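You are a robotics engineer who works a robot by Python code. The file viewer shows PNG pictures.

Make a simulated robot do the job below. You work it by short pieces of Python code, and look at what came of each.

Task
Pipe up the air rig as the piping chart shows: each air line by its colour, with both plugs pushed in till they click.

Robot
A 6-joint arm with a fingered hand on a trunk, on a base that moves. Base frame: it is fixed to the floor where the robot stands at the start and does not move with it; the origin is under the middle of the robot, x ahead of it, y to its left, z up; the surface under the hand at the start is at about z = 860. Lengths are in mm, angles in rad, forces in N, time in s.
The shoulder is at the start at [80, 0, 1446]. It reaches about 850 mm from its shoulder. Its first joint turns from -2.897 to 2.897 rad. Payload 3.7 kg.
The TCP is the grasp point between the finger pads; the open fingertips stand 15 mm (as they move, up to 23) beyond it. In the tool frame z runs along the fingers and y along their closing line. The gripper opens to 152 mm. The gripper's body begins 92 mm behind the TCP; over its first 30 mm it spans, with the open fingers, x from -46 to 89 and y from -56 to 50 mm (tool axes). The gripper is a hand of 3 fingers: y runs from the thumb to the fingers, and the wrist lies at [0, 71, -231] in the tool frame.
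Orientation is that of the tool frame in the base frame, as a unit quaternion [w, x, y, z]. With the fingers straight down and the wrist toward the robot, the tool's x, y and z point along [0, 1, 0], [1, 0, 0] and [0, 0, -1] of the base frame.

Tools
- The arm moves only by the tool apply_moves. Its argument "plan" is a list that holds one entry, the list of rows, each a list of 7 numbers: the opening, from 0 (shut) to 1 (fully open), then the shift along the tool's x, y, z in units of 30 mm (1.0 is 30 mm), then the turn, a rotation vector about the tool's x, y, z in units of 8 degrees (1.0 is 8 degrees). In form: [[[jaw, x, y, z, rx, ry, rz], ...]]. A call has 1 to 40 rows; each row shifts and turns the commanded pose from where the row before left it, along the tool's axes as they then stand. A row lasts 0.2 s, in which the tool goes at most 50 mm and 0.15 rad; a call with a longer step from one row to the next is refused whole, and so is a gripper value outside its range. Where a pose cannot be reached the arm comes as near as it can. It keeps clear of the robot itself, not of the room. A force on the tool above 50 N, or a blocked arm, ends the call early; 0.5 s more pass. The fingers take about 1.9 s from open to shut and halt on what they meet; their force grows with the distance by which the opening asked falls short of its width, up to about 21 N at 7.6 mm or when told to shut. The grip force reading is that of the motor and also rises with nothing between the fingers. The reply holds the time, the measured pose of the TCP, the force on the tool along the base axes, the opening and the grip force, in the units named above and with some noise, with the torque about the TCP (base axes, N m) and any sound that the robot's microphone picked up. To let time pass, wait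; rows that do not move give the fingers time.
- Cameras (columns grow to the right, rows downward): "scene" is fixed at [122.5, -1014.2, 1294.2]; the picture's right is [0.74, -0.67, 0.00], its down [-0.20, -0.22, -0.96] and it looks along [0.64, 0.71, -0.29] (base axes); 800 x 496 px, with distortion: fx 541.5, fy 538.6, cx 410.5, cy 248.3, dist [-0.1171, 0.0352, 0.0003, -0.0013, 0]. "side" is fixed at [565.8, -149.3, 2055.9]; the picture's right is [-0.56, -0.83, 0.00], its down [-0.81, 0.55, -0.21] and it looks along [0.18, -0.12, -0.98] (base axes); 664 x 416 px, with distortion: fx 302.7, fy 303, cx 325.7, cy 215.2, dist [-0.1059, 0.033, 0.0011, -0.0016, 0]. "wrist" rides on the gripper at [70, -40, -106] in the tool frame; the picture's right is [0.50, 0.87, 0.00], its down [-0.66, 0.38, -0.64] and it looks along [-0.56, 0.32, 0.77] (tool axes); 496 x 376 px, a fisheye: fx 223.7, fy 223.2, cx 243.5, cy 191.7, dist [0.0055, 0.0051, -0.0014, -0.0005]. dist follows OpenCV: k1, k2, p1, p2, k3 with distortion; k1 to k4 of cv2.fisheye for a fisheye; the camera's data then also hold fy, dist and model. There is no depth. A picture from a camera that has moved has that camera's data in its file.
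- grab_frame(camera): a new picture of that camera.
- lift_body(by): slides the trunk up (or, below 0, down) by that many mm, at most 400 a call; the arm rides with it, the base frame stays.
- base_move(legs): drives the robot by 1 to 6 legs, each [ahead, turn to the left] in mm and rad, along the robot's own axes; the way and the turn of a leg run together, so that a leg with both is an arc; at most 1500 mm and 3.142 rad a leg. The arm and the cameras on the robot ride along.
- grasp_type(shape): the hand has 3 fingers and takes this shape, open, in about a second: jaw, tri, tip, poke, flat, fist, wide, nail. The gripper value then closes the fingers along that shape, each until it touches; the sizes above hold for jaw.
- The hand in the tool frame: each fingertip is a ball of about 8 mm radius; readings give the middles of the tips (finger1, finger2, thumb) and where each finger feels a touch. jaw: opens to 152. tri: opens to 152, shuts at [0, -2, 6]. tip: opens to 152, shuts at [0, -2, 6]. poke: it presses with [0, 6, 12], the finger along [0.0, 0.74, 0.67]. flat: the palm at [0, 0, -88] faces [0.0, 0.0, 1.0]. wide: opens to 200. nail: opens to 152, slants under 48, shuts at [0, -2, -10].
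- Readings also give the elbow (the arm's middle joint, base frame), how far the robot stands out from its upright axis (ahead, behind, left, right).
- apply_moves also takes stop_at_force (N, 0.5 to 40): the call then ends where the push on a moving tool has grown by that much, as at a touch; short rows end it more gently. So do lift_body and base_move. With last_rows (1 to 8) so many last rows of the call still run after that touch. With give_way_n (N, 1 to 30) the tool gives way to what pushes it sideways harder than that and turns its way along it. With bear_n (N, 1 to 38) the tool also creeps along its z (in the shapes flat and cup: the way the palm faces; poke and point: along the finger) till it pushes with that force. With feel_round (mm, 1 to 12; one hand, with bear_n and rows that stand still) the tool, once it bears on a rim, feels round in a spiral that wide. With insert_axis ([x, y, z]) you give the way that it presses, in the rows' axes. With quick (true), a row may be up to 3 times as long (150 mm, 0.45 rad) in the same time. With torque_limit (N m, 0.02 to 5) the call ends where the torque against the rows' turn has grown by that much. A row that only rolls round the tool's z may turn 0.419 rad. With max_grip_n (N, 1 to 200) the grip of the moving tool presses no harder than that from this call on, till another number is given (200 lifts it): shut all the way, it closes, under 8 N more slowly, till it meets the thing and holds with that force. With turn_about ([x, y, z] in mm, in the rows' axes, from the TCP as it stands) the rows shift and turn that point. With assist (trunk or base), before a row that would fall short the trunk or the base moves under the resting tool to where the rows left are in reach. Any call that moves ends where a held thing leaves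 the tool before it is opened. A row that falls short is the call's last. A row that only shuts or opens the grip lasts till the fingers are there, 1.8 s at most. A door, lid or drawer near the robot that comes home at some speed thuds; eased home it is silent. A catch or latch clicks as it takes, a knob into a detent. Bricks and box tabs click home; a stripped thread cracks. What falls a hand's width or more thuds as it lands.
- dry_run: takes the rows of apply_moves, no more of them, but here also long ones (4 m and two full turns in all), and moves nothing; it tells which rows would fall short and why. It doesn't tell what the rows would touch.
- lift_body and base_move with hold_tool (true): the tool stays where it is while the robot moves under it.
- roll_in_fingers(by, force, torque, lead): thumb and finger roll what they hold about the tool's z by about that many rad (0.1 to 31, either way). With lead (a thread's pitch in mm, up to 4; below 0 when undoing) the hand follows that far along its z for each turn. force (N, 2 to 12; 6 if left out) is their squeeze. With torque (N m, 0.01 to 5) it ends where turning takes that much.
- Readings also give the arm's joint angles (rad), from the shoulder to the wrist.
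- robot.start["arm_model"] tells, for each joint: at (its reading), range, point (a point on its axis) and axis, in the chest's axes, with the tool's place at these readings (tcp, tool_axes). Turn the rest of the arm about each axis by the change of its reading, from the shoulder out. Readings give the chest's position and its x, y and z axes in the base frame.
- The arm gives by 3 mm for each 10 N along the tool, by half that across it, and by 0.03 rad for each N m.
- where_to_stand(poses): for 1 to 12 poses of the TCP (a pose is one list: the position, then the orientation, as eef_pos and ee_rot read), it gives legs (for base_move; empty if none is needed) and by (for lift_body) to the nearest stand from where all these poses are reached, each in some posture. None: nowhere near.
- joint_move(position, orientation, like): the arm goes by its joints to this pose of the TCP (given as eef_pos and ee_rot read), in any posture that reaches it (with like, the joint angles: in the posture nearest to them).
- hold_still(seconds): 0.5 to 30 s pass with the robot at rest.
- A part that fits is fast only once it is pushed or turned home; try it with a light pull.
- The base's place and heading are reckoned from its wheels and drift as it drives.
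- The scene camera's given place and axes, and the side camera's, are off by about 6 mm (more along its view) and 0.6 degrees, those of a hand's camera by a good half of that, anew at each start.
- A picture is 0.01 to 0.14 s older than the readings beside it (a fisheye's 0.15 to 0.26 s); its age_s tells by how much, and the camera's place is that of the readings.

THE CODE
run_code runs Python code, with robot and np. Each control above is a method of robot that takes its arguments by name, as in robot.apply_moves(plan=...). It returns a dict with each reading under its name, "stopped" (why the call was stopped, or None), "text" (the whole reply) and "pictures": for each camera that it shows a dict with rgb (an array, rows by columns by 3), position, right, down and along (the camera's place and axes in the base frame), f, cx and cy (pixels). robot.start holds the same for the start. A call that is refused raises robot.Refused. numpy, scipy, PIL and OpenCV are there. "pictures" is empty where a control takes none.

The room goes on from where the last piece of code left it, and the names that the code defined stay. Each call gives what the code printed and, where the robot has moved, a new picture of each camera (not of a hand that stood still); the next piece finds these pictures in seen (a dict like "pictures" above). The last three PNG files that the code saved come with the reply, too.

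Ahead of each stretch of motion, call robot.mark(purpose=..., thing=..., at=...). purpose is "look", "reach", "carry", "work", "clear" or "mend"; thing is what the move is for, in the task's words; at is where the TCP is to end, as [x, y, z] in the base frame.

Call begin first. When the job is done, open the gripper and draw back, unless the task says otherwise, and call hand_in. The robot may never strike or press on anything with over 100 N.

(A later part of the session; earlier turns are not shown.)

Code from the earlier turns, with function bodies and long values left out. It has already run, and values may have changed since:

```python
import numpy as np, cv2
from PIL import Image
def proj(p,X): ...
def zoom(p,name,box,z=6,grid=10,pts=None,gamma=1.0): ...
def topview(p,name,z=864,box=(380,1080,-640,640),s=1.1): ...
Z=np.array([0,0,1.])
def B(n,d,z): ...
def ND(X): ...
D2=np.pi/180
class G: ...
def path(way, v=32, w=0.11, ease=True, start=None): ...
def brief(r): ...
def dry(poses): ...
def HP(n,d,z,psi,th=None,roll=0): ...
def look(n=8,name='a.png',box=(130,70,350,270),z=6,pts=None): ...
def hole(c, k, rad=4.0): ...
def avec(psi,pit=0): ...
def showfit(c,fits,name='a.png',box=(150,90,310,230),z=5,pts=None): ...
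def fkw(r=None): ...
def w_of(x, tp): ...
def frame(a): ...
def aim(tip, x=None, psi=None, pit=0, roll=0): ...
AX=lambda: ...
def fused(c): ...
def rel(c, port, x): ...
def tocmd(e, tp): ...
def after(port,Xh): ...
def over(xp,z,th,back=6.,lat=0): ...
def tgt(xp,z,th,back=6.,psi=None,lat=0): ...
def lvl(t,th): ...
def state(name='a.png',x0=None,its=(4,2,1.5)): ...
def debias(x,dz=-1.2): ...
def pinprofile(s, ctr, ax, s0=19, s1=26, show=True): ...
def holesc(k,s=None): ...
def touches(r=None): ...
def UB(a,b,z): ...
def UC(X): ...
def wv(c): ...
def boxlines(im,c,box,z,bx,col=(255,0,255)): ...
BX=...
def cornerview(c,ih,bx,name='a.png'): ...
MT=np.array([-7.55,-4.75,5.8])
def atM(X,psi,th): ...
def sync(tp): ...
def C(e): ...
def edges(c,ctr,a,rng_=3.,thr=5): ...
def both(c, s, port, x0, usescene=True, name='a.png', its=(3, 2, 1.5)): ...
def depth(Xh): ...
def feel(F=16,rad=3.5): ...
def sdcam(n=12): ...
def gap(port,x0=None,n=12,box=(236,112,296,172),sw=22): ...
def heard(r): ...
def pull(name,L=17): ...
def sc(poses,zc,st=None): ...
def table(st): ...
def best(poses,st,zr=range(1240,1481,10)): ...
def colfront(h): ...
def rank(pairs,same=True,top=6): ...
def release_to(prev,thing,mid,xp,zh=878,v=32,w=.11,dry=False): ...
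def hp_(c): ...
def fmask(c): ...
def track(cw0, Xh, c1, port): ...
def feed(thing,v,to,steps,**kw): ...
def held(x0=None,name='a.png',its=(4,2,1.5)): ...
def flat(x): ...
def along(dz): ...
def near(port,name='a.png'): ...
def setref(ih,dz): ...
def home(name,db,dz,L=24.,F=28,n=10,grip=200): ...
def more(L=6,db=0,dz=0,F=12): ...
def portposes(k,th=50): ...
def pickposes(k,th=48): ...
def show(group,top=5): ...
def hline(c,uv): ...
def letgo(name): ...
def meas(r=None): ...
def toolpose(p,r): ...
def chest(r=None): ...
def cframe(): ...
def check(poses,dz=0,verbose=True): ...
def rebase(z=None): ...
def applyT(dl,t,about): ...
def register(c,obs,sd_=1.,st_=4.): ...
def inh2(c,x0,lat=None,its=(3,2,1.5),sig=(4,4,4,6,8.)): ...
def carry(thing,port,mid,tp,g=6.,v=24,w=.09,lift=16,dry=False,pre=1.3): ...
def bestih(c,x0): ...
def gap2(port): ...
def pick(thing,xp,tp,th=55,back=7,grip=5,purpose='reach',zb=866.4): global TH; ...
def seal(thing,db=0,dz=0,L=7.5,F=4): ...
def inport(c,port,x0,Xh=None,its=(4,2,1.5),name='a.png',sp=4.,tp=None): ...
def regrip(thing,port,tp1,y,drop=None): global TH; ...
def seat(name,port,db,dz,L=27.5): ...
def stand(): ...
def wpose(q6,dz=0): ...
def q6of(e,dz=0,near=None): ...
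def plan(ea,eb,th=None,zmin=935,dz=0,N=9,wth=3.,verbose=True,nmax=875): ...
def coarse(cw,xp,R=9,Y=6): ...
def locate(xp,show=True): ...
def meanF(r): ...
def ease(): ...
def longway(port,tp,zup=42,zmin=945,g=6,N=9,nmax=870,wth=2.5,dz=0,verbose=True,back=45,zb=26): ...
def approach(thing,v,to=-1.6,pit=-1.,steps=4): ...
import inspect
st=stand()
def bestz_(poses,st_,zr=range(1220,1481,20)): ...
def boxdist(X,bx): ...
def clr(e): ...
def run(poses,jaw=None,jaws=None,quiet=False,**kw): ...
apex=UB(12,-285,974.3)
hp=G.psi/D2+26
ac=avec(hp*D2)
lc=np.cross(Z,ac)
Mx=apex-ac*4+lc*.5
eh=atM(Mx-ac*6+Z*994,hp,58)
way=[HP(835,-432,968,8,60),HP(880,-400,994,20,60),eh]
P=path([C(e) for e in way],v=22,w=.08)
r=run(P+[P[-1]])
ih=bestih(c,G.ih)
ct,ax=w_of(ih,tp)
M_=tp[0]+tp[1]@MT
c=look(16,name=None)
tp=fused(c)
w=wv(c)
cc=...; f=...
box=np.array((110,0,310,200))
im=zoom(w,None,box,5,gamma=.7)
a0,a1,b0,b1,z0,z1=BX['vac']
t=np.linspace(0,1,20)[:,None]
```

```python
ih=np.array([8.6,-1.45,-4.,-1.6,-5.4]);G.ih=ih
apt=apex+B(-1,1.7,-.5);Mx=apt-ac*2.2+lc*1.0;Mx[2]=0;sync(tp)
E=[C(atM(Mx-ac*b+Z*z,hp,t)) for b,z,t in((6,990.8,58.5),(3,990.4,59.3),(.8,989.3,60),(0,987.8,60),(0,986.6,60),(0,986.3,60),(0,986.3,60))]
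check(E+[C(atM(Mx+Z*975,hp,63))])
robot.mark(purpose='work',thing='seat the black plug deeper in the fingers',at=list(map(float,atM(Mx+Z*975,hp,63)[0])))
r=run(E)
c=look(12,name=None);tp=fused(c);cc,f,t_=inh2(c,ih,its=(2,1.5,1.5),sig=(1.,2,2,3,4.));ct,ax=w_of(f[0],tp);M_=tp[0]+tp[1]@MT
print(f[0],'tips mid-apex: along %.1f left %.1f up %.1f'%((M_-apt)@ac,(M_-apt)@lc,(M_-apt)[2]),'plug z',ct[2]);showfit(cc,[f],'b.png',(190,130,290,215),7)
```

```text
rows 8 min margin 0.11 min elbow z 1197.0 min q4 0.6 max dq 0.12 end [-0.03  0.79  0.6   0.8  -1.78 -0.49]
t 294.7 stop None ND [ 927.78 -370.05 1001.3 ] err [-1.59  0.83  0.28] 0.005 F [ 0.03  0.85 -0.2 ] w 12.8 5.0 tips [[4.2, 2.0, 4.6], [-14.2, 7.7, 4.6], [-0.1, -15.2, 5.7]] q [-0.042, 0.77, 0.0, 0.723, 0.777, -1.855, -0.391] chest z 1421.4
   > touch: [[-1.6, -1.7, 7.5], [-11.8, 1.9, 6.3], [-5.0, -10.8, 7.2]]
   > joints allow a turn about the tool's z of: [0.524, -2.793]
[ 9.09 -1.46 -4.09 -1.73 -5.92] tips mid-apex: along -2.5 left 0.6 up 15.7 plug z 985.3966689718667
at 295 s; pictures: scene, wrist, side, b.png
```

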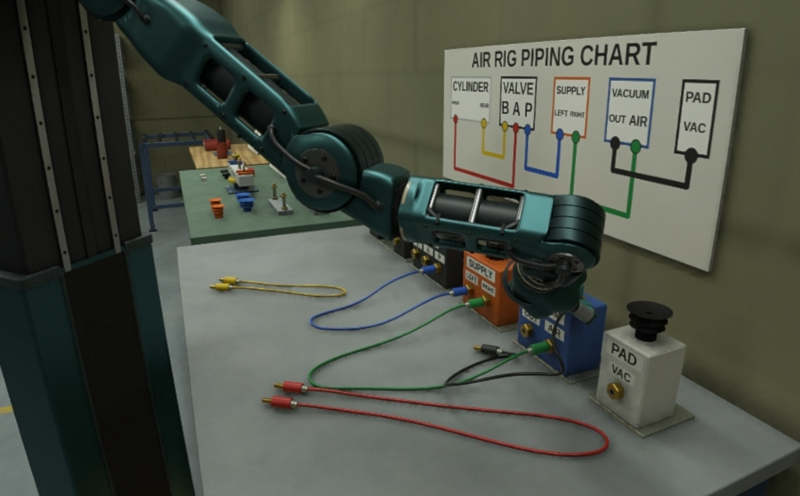

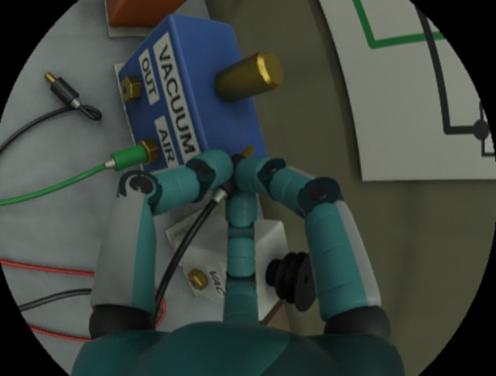

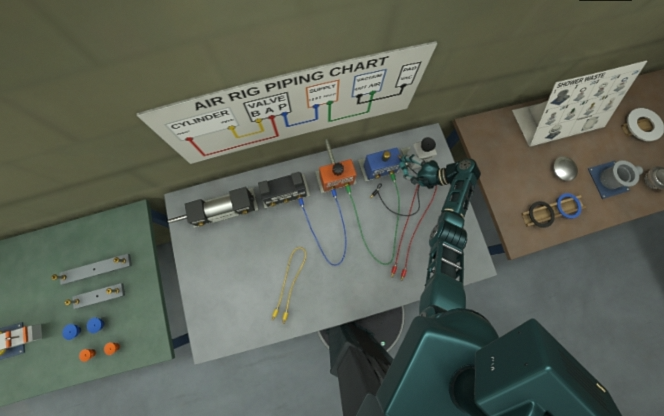

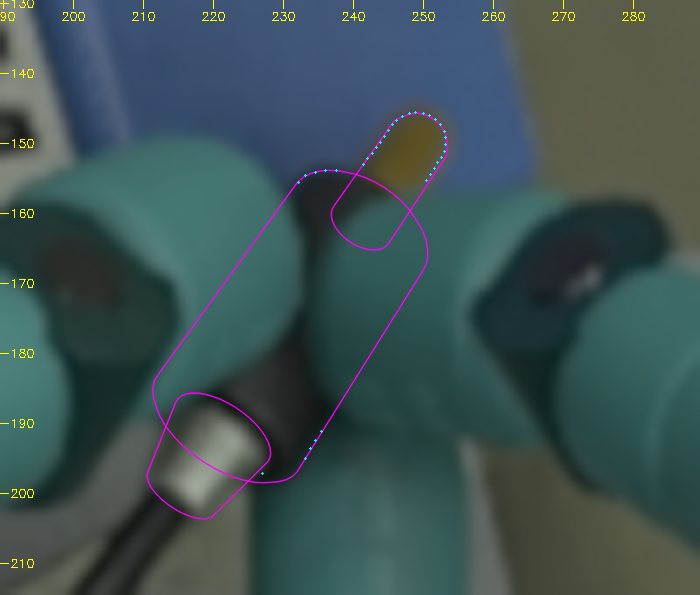

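```python
r=run([(G.p+Z*z+ac*.4+lc*.3,G.R) for z in(-1.8,-3.4,-4.6,-5,-5,-5)])
def cstate():
    global c,tp
    c=look(12,name=None);tp=fused(c);cc,f,t_=inh2(c,G.ih,its=(3,2,1.5),sig=(2.,2,3,3,5.));ct,ax=w_of(f[0],tp);M_=tp[0]+tp[1]@MT
    print(f[0],'tips mid-apex: along %.1f left %.1f up %.1f'%((M_-apt)@ac,(M_-apt)@lc,(M_-apt)[2]),'plug z %.1f pitch %.1f'%(ct[2],np.degrees(np.arcsin(ax[2]))),t_.round(1).tolist());showfit(cc,[f],'b.png',(190,130,290,215),7);return f[0]
G.ih=cstate()
```

```text
t 296.4 stop None ND [ 930.8  -370.68  996.4 ] err [ 1.21 -0.24  0.38] 0.005 F [-0.13 -0.57  3.6 ] w 13.0 5.3 tips [[4.2, 2.0, 4.6], [-14.2, 7.7, 4.6], [-0.1, -15.2, 5.7]] q [-0.044, 0.78, 0.0, 0.688, 0.771, -1.834, -0.408] chest z 1421.5
   > mean force: [0.14, -0.59, 2.05]
   > touch: [[-1.1, -1.0, 8.3], [-12.0, 2.1, 6.4], [-4.1, -10.9, 5.7]]
   > joints allow a turn about the tool's z of: [0.349, -2.793]
[ 8.89 -1.71 -3.49 -3.16 -5.58] tips mid-apex: along -1.0 left -0.3 up 11.4 plug z 981.7 pitch -0.4 [[7.1, 0.4, 12.6], [-0.4, -13.8, 1.9], [0.9, 13.1, 1.9]]
at 296 s; pictures: scene, wrist, side, b.png
```

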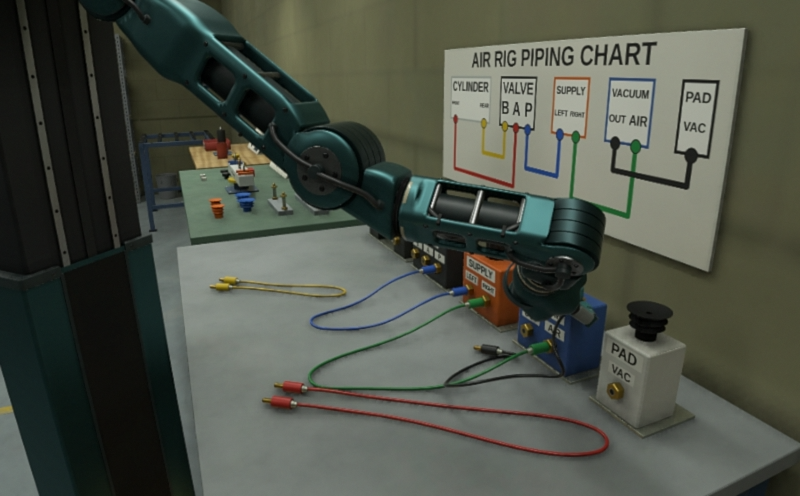

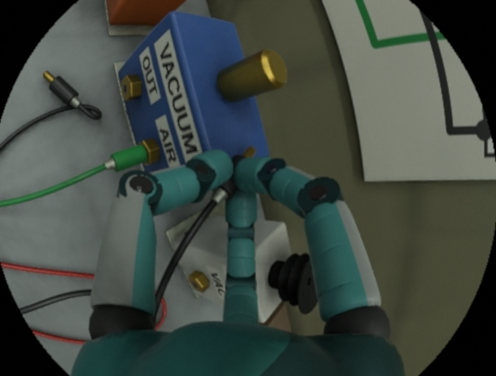

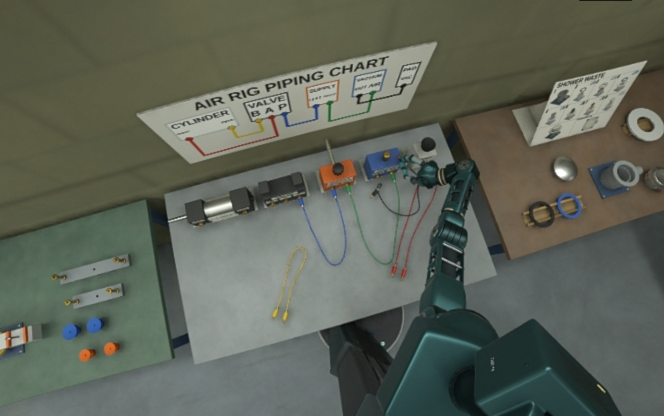

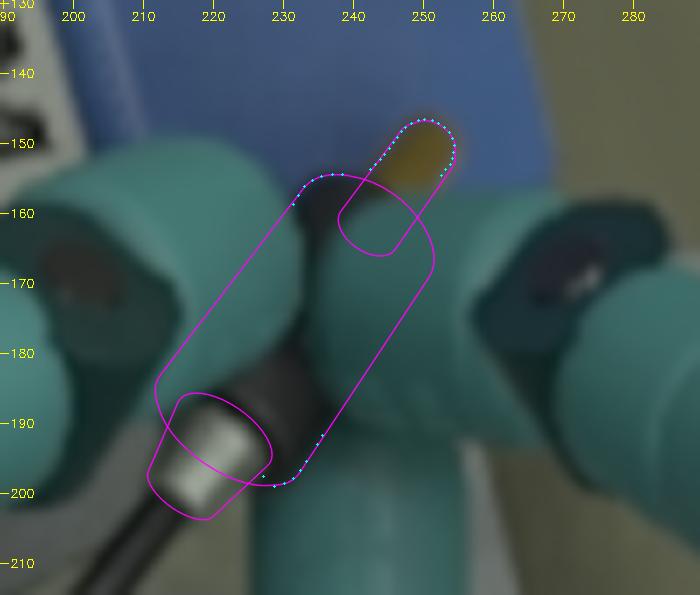

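```python
sync(tp);G.off=G.off-Z*-.5
E=[C(atM(Mx+ac*.6+Z*z,hp,t)) for z,t in((984.6,60),(984,60.2),(982.5,60.6),(981,61),(979.3,61.5),(977.6,62),(976.2,62.6),(975.2,63),(975.2,63),(975.2,63),(975.2,63))]
r=run(E,jaw=0,max_grip_n=1.5)
TH=63*D2;G.ih=np.array([7.5,-1,5,-3,-1.]);G.ih=cstate()
```

```text
t 298.8 stop None ND [ 925.11 -370.58  988.8 ] err [-2.89 -0.78  2.32] 0.013 F [-1.42 -0.47  7.3 ] w 14.4 1.4 tips [[9.9, 6.0, 7.0], [-14.7, 9.2, 6.2], [0.1, -16.2, 6.7]] q [-0.024, 0.784, 0.0, 0.606, 0.805, -1.782, -0.496] chest z 1421.4
   > mean force: [-1.25, 0.51, 7.26]
   > touch: [[6.1, 3.1, 8.6], [-9.4, 4.4, 5.2], [-1.3, -9.6, 5.0]]
   > joints allow a turn about the tool's z of: [0.175, -2.793]
[11.02 -1.47  4.2  -1.51 -1.22] tips mid-apex: along -3.7 left 1.0 up 4.2 plug z 981.5 pitch -0.6 [[10.6, -0.2, 18.5], [0.9, -15.3, 1.4], [1.4, 14.1, 1.2]]
at 299 s; pictures: scene, wrist, side, b.png
```

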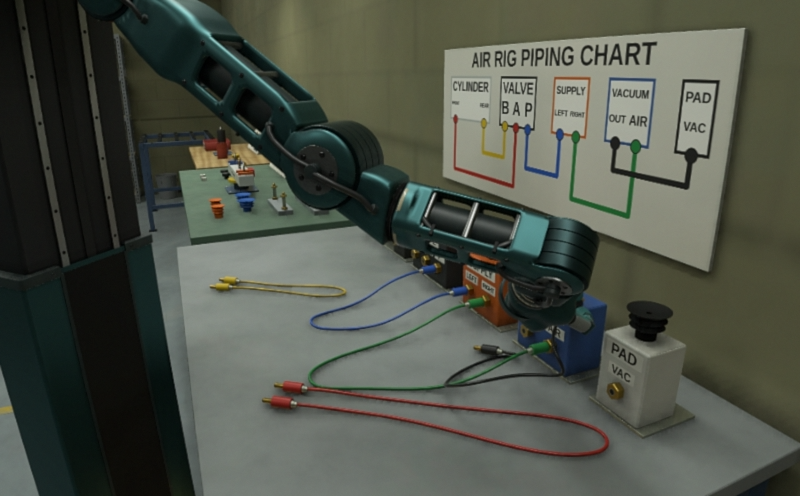

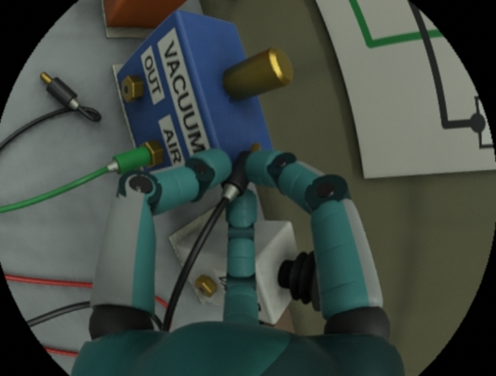

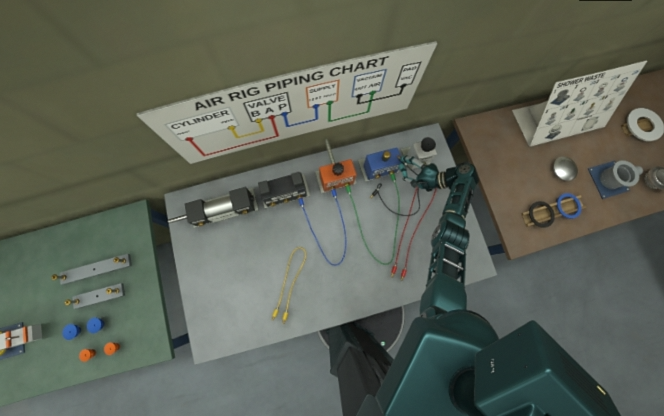

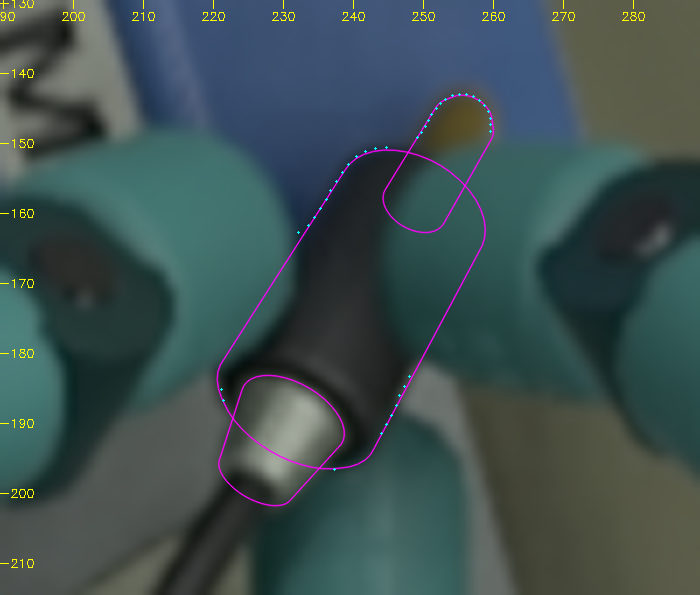

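```python
r=run([(G.p+Z*z+ac*a,G.R) for z,a in((-1.2,.6),(-2.4,1.2),(-3.2,1.8),(-3.2,1.8),(-3.2,1.8))],jaw=0,max_grip_n=1.5)
G.ih=np.array([10.5,-1.4,6.2,-1.5,-1.]);G.ih=cstate()
```

```text
t 300.3 stop None ND [ 924.91 -371.27  987.9 ] err [-4.71 -2.28  4.62] 0.016 F [-4.05 -0.81 10.1 ] w 13.6 1.3 tips [[11.6, 6.6, 7.1], [-14.5, 8.4, 6.6], [0.1, -16.2, 6.7]] q [-0.024, 0.799, 0.0, 0.56, 0.803, -1.763, -0.52] chest z 1422.0
   > mean force: [-4.1, 0.56, 11.07]
   > touch: [[6.6, 3.8, 10.3], [-8.6, 3.3, 4.6], [-2.4, -9.4, 5.2]]
   > joints allow a turn about the tool's z of: [0.175, -2.793]
[11.87 -1.38  5.55 -1.43 -1.03] tips mid-apex: along -3.5 left 0.6 up 2.2 plug z 980.8 pitch -0.2 [[11.5, 0.1, 20.1], [1.2, -14.5, 1.0], [1.4, 14.1, 1.2]]
at 300 s; pictures: scene, wrist, side, b.png
```

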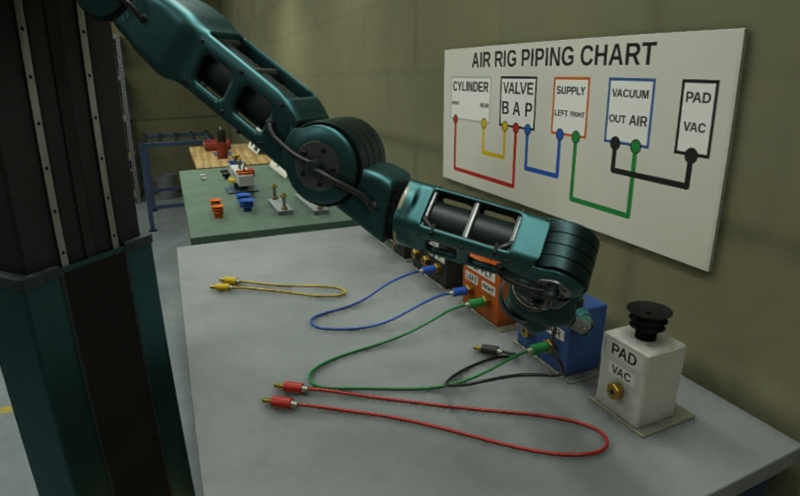

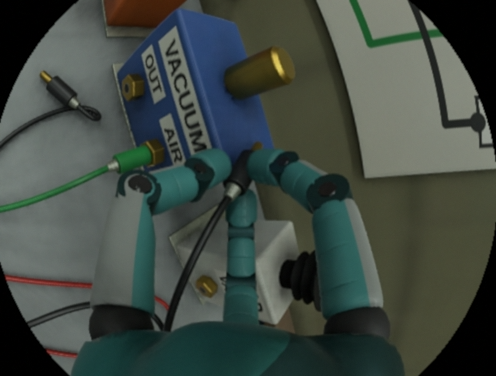

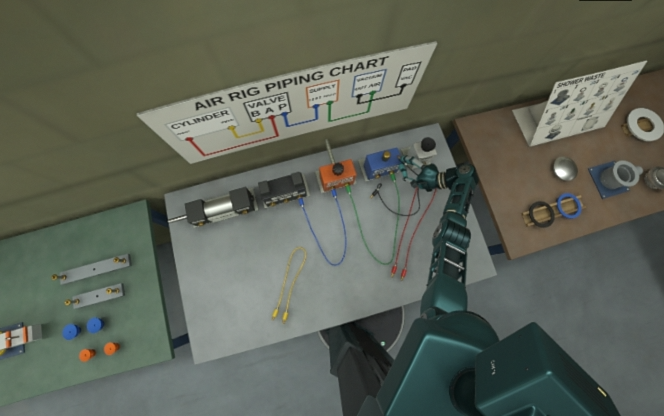

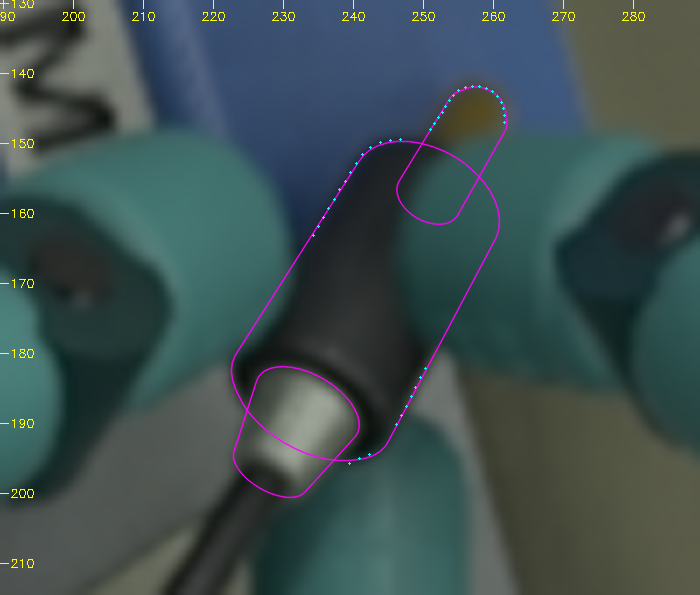

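```python
pm=meas()[0];e0=G.p-pm
P0=[(G.p,G.R),(G.p-e0*.25,G.R),(G.p-e0*.6,G.R),(G.p-e0+Z*1,G.R),(G.p-e0+Z*5-ac*1,G.R)]
G.off=pm-tp[0];G.offR=np.eye(3)
x=G.ih.copy();x[4]=-3
e1=aim(G.X['VAC']-AX()*26+Z*82,x)
way=[atM(Mx-ac*22+Z*990,hp-3,63),HP(868,-430,990,10,65),e1]
P=P0+path([C(e) for e in way],v=26,w=.1,start=P0[-1]);o=check(P);print(o[:,6].round(2));print([clr(e) for e in P[5::2]]);dry(P)
print([round(float(sc([aim(G.X['VAC']+AX()*s_,x)],z,st)),2) for z in(1341,1330) for s_ in(-26,-6,16,26)])
```

```text
rows 13 min margin 0.1 min elbow z 1137.0 min q4 0.57 max dq 0.15 end [ 0.22  0.5   1.13  0.92 -1.78 -0.2 ]
[0.25 0.24 0.23 0.21 0.19 0.16 0.11 0.1  0.12 0.14 0.18 0.21 0.22]
[{'vac': (-6.3, 0), 'pad': (26.8, 6)}, {'vac': (22.6, 0)}, {}, {}]
every row is in reach
fingertips at the last pose, as now bent (base frame): [[675.0, -716.0, 1001.0], [662.0, -727.0, 981.0], [670.0, -700.0, 982.0]]
[0.23, 0.28, 0.34, 0.31, 0.21, 0.25, 0.31, 0.34]
at 300 s; pictures: scene, wrist, side
```

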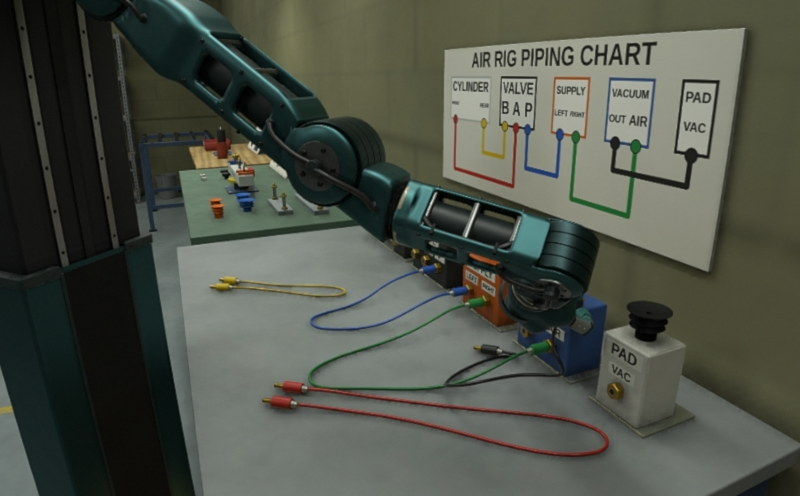

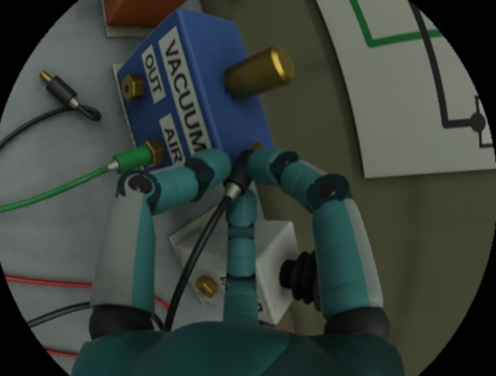

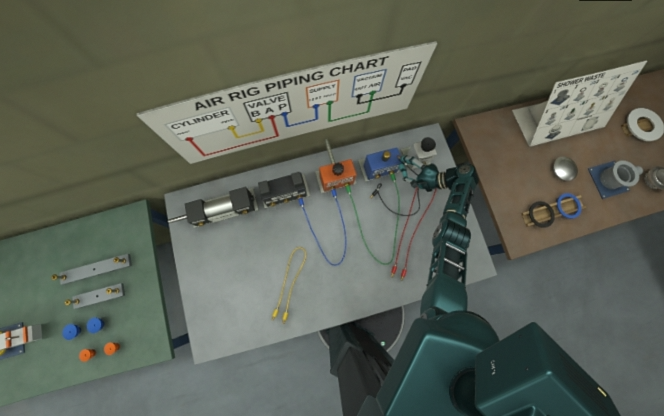

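```python
robot.mark(purpose='carry',thing='second black plug to PAD VAC',at=list(map(float,e1[0]-Z*81)))
r=run([P[0]]+P,jaw=0,max_grip_n=6)
if not r['stopped']:
    r=robot.lift_body(by=-81.);G.r=r;G.chest[2]-=81;G.p=G.p-Z*81;brief(r)
print('fk-meas',ND(fkw()[0]-meas()[0]))
ih=gap2('VAC')
```

```text
t 302.7 stop stopped in row 10: the held thing left the tool; the commanded pose is now the measured one ND [ 899.05 -385.06 1000.4 ] err [49.16 90.05  7.67] 0.344 F [ 0.13 -0.06 -0.9 ] w 2.1 0.1 tips [[3.4, 2.7, 7.0], [-11.0, 5.7, 6.0], [-0.1, -11.5, 6.9]] q [0.03, 0.616, 0.0, 0.991, 0.848, -1.902, -0.305] chest z 1421.0
   > joints allow a turn about the tool's z of: [3.142, -2.793]
   > stopped in row 10: the held thing left the tool; the commanded pose is now the measured one
fk-meas [-1.02 -1.58  0.49]
hole [ 1.75 -4.  ] 82 Xh-map [-2.47  4.53  0.  ] 
ih [12.57 -0.98  2.85  1.02 -2.56] [4.   0.85 3.19 4.36 6.33] f1 [ 7.27 -0.64 12.06] 
tip-hole [ 22.68 101.    86.33] yaw,pitch [21.9 -2.5] z of 3 readings [1000.9 1000.4  999.3]
[4.05  nan] [[7.3, -0.6, 12.1], [1.4, -10.4, 2.7], [2.6, 9.9, 3.1]]
at 303 s; pictures: scene, wrist, side, a.png
```

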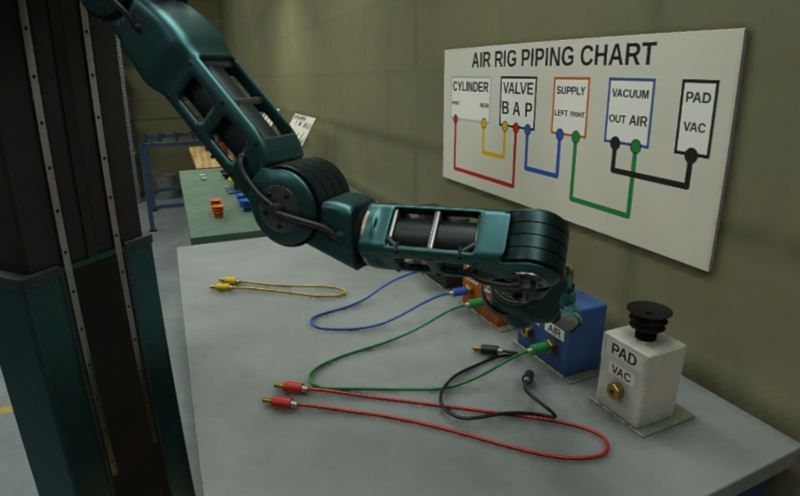

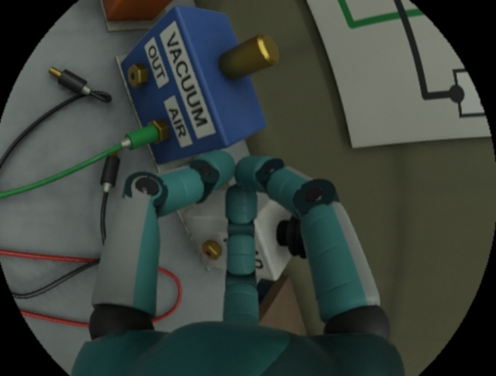

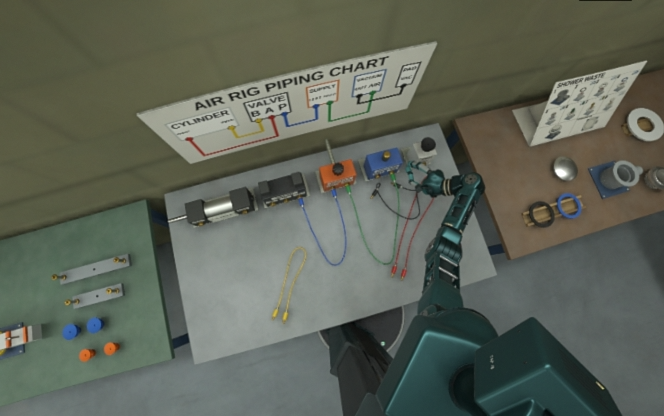

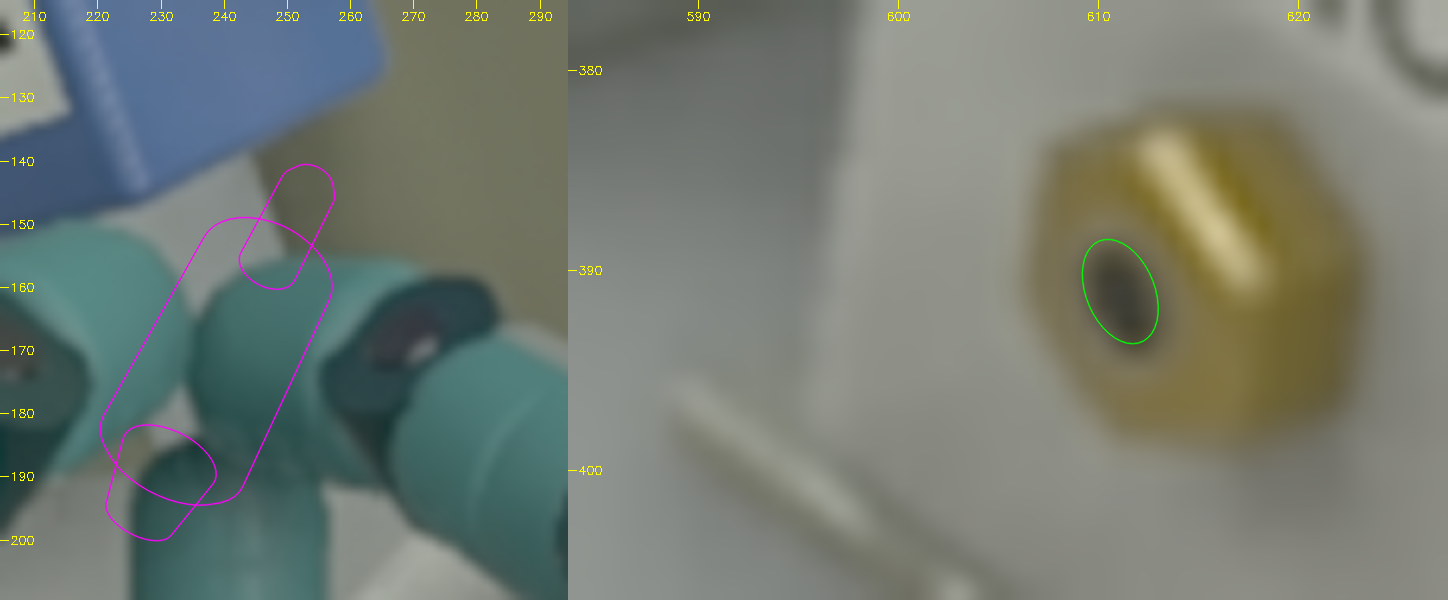

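```python
import linecache,re
fn=pick.__code__.co_filename;print(fn,run.__code__.co_filename)
mine=sorted({v.__code__.co_filename for v in list(globals().values()) if inspect.isfunction(v) and v.__module__==pick.__module__})
pre=re.sub(r'\d+.*$','',fn)
cells=[k for k in linecache.cache if k.startswith(pre)];print(len(cells))
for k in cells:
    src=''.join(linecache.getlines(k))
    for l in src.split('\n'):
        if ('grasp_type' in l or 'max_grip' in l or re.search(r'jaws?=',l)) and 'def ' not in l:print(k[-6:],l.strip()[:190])
sd=sdcam(10);topview(sd,'b.png',box=(640,960,-560,-180),s=2.6);
```

```text
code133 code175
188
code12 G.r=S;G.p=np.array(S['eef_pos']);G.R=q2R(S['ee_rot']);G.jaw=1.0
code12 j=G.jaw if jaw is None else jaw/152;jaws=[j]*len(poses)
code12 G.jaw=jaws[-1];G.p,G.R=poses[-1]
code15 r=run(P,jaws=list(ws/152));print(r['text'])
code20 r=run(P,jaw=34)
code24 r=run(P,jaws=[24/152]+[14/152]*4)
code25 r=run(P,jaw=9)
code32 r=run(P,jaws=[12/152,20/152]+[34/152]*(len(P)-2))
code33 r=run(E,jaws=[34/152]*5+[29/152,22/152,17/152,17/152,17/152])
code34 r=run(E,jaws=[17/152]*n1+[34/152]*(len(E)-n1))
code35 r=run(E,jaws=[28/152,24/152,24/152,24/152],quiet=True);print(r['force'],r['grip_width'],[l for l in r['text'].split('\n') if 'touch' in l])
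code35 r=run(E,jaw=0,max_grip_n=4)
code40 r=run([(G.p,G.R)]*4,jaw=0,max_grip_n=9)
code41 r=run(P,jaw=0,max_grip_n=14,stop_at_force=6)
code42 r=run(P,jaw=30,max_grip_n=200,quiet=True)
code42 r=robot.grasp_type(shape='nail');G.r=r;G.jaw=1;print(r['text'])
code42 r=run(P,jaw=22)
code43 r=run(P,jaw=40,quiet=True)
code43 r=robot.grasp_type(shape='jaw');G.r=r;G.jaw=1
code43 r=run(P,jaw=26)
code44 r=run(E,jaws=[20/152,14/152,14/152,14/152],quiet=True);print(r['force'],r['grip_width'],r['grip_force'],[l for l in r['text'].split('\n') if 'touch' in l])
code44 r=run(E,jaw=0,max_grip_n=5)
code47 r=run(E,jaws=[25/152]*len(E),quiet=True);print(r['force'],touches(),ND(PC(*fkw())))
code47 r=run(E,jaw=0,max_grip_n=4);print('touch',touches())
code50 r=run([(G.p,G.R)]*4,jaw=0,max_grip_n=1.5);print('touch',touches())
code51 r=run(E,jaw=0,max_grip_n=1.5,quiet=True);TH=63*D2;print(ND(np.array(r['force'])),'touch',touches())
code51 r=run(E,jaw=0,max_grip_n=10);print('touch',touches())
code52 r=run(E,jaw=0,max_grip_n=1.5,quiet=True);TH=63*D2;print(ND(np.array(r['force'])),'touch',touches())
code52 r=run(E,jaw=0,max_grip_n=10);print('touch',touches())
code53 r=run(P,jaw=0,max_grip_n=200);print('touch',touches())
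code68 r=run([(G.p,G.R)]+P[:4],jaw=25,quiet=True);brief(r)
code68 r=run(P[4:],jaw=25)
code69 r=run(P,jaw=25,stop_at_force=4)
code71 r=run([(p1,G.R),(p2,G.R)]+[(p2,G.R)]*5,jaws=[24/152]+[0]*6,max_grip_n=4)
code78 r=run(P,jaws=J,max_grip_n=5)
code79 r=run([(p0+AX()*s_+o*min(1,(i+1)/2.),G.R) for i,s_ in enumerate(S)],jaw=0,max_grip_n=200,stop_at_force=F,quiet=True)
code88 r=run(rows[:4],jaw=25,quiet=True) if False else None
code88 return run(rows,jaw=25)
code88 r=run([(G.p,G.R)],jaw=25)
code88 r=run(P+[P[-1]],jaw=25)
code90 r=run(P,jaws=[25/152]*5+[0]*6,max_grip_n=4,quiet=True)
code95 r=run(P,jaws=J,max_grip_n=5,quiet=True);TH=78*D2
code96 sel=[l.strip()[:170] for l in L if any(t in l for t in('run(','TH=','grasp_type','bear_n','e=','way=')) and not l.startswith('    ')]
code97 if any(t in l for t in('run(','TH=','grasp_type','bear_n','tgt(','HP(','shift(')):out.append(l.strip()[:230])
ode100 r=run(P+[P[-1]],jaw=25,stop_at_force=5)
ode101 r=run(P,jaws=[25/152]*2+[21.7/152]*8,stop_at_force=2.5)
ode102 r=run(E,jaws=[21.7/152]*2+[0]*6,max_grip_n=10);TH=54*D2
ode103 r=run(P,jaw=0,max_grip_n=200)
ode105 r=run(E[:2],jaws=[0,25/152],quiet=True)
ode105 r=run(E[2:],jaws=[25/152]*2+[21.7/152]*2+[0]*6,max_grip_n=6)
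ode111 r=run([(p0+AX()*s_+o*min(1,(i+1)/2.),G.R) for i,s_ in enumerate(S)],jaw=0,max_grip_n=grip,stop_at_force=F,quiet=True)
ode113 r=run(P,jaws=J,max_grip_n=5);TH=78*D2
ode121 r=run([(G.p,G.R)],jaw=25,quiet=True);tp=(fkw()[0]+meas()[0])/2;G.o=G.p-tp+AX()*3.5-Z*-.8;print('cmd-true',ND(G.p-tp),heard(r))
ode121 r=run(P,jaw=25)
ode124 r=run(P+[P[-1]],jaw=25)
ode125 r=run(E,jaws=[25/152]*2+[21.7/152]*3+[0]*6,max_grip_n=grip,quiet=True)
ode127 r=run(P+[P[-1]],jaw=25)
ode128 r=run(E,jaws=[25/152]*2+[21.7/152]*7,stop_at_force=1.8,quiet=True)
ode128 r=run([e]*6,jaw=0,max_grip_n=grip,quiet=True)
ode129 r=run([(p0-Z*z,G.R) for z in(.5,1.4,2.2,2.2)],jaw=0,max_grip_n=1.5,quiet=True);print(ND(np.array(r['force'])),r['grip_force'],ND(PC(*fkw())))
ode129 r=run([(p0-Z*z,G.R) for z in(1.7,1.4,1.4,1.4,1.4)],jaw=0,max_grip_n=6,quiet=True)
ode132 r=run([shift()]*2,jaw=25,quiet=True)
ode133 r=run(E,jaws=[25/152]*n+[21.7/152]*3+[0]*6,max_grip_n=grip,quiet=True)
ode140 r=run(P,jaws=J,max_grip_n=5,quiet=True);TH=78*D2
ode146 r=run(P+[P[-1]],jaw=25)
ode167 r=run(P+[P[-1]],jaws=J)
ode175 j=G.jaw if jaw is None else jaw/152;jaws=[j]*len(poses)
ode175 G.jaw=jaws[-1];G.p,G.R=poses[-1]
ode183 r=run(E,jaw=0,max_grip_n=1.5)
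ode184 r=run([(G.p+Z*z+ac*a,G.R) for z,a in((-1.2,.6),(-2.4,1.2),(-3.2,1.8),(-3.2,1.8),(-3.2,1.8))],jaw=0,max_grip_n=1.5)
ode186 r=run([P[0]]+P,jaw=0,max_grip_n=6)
at 303 s; pictures: b.png
```

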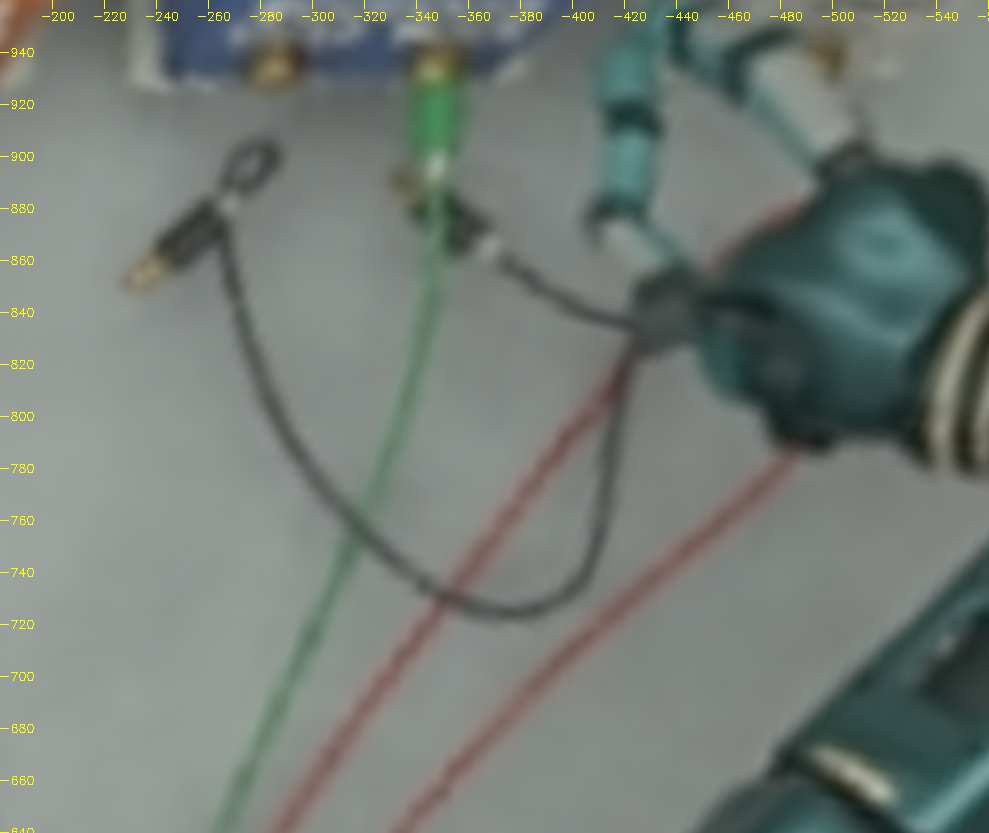

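```python
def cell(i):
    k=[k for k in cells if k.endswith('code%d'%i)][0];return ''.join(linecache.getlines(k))
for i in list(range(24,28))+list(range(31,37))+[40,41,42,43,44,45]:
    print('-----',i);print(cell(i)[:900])
```

```text
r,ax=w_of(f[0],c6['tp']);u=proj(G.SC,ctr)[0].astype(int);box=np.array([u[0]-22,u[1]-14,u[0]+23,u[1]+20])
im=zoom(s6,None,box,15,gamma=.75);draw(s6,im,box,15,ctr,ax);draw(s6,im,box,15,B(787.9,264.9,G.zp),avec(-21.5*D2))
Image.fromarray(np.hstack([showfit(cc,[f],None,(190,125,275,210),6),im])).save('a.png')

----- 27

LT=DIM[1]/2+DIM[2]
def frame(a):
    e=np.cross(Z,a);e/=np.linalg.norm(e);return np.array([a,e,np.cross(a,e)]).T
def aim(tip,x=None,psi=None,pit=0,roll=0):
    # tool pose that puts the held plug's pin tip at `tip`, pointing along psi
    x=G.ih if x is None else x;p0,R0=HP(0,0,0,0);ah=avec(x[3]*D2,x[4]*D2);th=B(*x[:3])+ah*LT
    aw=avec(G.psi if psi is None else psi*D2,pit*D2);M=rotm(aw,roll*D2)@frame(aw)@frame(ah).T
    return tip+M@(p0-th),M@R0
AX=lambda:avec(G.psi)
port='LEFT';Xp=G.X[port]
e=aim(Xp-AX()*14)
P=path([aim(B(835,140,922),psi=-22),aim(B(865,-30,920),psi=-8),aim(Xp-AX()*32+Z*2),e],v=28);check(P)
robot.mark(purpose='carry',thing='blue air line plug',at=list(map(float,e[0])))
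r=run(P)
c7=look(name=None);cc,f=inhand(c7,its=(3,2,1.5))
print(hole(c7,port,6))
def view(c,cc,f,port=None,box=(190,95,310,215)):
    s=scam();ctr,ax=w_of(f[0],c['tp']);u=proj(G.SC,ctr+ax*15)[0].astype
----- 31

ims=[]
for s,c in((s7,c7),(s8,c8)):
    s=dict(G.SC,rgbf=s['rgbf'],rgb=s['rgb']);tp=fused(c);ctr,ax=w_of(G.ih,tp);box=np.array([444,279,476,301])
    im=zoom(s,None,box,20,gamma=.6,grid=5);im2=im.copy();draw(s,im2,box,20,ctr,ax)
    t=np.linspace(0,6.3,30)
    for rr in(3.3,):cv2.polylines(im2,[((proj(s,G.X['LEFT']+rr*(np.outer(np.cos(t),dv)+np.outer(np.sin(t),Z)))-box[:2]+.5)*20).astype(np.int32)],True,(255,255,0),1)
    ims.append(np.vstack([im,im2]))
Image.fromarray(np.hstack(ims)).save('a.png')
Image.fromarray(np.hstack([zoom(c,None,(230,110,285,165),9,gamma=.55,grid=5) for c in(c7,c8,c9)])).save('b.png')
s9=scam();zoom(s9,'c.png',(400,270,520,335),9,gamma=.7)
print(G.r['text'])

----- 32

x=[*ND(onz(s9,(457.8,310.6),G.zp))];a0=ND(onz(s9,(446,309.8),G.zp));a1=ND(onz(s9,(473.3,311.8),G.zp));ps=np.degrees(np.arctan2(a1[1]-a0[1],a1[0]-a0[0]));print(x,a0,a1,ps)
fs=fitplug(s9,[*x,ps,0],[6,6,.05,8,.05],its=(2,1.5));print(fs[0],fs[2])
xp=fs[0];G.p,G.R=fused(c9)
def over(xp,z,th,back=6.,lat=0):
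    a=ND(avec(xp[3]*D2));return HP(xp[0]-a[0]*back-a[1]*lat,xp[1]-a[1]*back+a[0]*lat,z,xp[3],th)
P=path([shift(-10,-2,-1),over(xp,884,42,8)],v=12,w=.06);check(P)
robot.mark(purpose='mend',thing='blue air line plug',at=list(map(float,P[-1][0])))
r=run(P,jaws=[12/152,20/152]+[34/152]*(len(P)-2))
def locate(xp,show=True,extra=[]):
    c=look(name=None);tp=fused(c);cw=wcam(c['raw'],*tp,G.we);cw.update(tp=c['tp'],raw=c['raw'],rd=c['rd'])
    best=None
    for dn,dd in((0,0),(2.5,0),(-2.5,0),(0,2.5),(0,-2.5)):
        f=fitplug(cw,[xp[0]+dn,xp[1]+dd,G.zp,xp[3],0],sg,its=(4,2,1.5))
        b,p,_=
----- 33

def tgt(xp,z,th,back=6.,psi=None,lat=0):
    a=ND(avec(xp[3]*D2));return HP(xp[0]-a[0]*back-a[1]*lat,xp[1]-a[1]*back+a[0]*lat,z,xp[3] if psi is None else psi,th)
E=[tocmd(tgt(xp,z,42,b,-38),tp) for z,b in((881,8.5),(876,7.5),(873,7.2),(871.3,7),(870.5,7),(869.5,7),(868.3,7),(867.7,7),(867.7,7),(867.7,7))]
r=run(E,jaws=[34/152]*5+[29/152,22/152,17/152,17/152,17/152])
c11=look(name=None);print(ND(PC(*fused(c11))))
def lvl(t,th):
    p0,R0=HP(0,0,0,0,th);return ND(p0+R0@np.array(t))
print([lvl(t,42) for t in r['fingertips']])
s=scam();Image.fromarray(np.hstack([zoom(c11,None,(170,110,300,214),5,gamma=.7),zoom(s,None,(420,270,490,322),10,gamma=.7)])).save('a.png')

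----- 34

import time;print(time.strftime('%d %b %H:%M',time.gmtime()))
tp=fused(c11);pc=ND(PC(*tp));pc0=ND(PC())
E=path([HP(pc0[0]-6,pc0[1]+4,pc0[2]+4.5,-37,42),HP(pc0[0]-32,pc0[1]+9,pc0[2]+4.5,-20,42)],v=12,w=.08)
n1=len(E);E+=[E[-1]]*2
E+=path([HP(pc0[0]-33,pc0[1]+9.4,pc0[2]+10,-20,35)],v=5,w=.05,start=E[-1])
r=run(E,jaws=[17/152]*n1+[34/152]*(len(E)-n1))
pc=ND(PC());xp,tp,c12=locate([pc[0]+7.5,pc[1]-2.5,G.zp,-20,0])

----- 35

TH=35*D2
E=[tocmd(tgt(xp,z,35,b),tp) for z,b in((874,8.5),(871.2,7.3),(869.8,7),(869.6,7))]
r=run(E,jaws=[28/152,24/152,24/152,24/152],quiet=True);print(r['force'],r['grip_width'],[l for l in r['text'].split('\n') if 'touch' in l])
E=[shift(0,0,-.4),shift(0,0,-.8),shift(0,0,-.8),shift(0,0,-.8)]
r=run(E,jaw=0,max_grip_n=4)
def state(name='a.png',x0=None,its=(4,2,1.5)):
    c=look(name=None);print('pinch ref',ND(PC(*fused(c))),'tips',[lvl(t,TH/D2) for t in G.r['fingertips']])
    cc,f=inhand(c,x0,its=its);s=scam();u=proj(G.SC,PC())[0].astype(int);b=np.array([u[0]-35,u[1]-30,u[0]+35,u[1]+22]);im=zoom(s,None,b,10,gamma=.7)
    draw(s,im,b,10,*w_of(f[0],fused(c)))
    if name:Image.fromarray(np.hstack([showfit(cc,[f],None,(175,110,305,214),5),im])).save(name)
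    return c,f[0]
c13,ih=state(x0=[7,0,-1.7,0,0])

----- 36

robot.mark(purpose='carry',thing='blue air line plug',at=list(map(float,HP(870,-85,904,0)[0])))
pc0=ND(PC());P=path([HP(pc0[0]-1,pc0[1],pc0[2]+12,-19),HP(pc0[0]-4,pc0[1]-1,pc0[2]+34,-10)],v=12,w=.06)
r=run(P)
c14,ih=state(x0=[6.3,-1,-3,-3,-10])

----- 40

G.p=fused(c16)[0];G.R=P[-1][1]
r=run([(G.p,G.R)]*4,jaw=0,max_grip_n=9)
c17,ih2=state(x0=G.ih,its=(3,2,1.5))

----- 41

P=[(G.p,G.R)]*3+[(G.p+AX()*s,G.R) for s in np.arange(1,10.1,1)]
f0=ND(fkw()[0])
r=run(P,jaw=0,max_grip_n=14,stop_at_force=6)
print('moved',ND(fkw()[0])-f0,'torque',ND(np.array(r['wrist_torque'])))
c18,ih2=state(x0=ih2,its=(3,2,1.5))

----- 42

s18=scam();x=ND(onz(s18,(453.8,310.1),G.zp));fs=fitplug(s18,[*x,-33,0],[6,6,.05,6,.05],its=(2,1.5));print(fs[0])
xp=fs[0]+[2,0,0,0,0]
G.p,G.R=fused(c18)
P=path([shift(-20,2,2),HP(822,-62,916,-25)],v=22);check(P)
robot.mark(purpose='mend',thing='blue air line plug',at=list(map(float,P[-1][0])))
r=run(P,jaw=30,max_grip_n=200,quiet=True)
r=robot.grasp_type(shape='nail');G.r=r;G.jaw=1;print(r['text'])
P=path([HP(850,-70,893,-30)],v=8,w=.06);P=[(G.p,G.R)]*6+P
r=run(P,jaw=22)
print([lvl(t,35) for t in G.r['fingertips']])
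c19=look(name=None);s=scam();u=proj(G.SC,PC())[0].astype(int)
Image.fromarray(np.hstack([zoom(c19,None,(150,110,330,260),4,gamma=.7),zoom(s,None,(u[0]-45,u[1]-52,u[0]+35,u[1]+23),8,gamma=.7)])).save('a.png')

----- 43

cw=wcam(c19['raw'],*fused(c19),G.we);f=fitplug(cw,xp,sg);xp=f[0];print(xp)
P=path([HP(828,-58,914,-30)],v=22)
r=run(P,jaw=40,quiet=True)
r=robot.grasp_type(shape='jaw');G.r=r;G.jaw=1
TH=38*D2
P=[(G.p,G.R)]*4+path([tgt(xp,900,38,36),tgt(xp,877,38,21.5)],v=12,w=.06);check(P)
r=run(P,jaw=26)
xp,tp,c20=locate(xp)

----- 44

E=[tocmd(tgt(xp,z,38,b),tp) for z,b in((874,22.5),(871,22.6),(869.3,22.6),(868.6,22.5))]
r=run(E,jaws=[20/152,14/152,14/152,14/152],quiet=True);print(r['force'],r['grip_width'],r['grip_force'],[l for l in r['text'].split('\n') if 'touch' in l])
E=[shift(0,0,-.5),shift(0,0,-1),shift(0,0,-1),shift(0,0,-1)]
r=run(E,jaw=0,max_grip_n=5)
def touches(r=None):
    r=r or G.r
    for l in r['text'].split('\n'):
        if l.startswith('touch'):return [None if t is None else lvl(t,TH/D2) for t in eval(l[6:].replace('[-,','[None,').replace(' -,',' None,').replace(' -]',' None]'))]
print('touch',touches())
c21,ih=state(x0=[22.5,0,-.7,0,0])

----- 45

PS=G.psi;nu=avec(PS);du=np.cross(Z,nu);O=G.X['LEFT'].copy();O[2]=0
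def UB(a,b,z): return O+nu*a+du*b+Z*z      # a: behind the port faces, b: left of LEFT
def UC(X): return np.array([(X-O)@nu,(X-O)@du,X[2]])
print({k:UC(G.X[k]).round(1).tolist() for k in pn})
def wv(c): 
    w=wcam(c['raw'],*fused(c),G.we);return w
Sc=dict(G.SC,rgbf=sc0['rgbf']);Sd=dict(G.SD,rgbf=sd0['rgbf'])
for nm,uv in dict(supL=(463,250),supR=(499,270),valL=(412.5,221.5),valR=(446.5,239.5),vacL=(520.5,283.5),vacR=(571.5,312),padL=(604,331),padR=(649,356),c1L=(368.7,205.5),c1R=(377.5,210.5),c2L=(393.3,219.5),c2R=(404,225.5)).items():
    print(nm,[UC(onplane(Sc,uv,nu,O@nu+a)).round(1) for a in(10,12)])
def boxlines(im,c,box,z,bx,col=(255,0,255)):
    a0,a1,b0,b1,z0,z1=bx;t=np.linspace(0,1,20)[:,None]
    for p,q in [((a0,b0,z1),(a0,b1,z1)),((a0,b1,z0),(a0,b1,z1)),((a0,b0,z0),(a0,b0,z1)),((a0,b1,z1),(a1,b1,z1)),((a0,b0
at 303 s; pictures: none, as the robot has not moved
```

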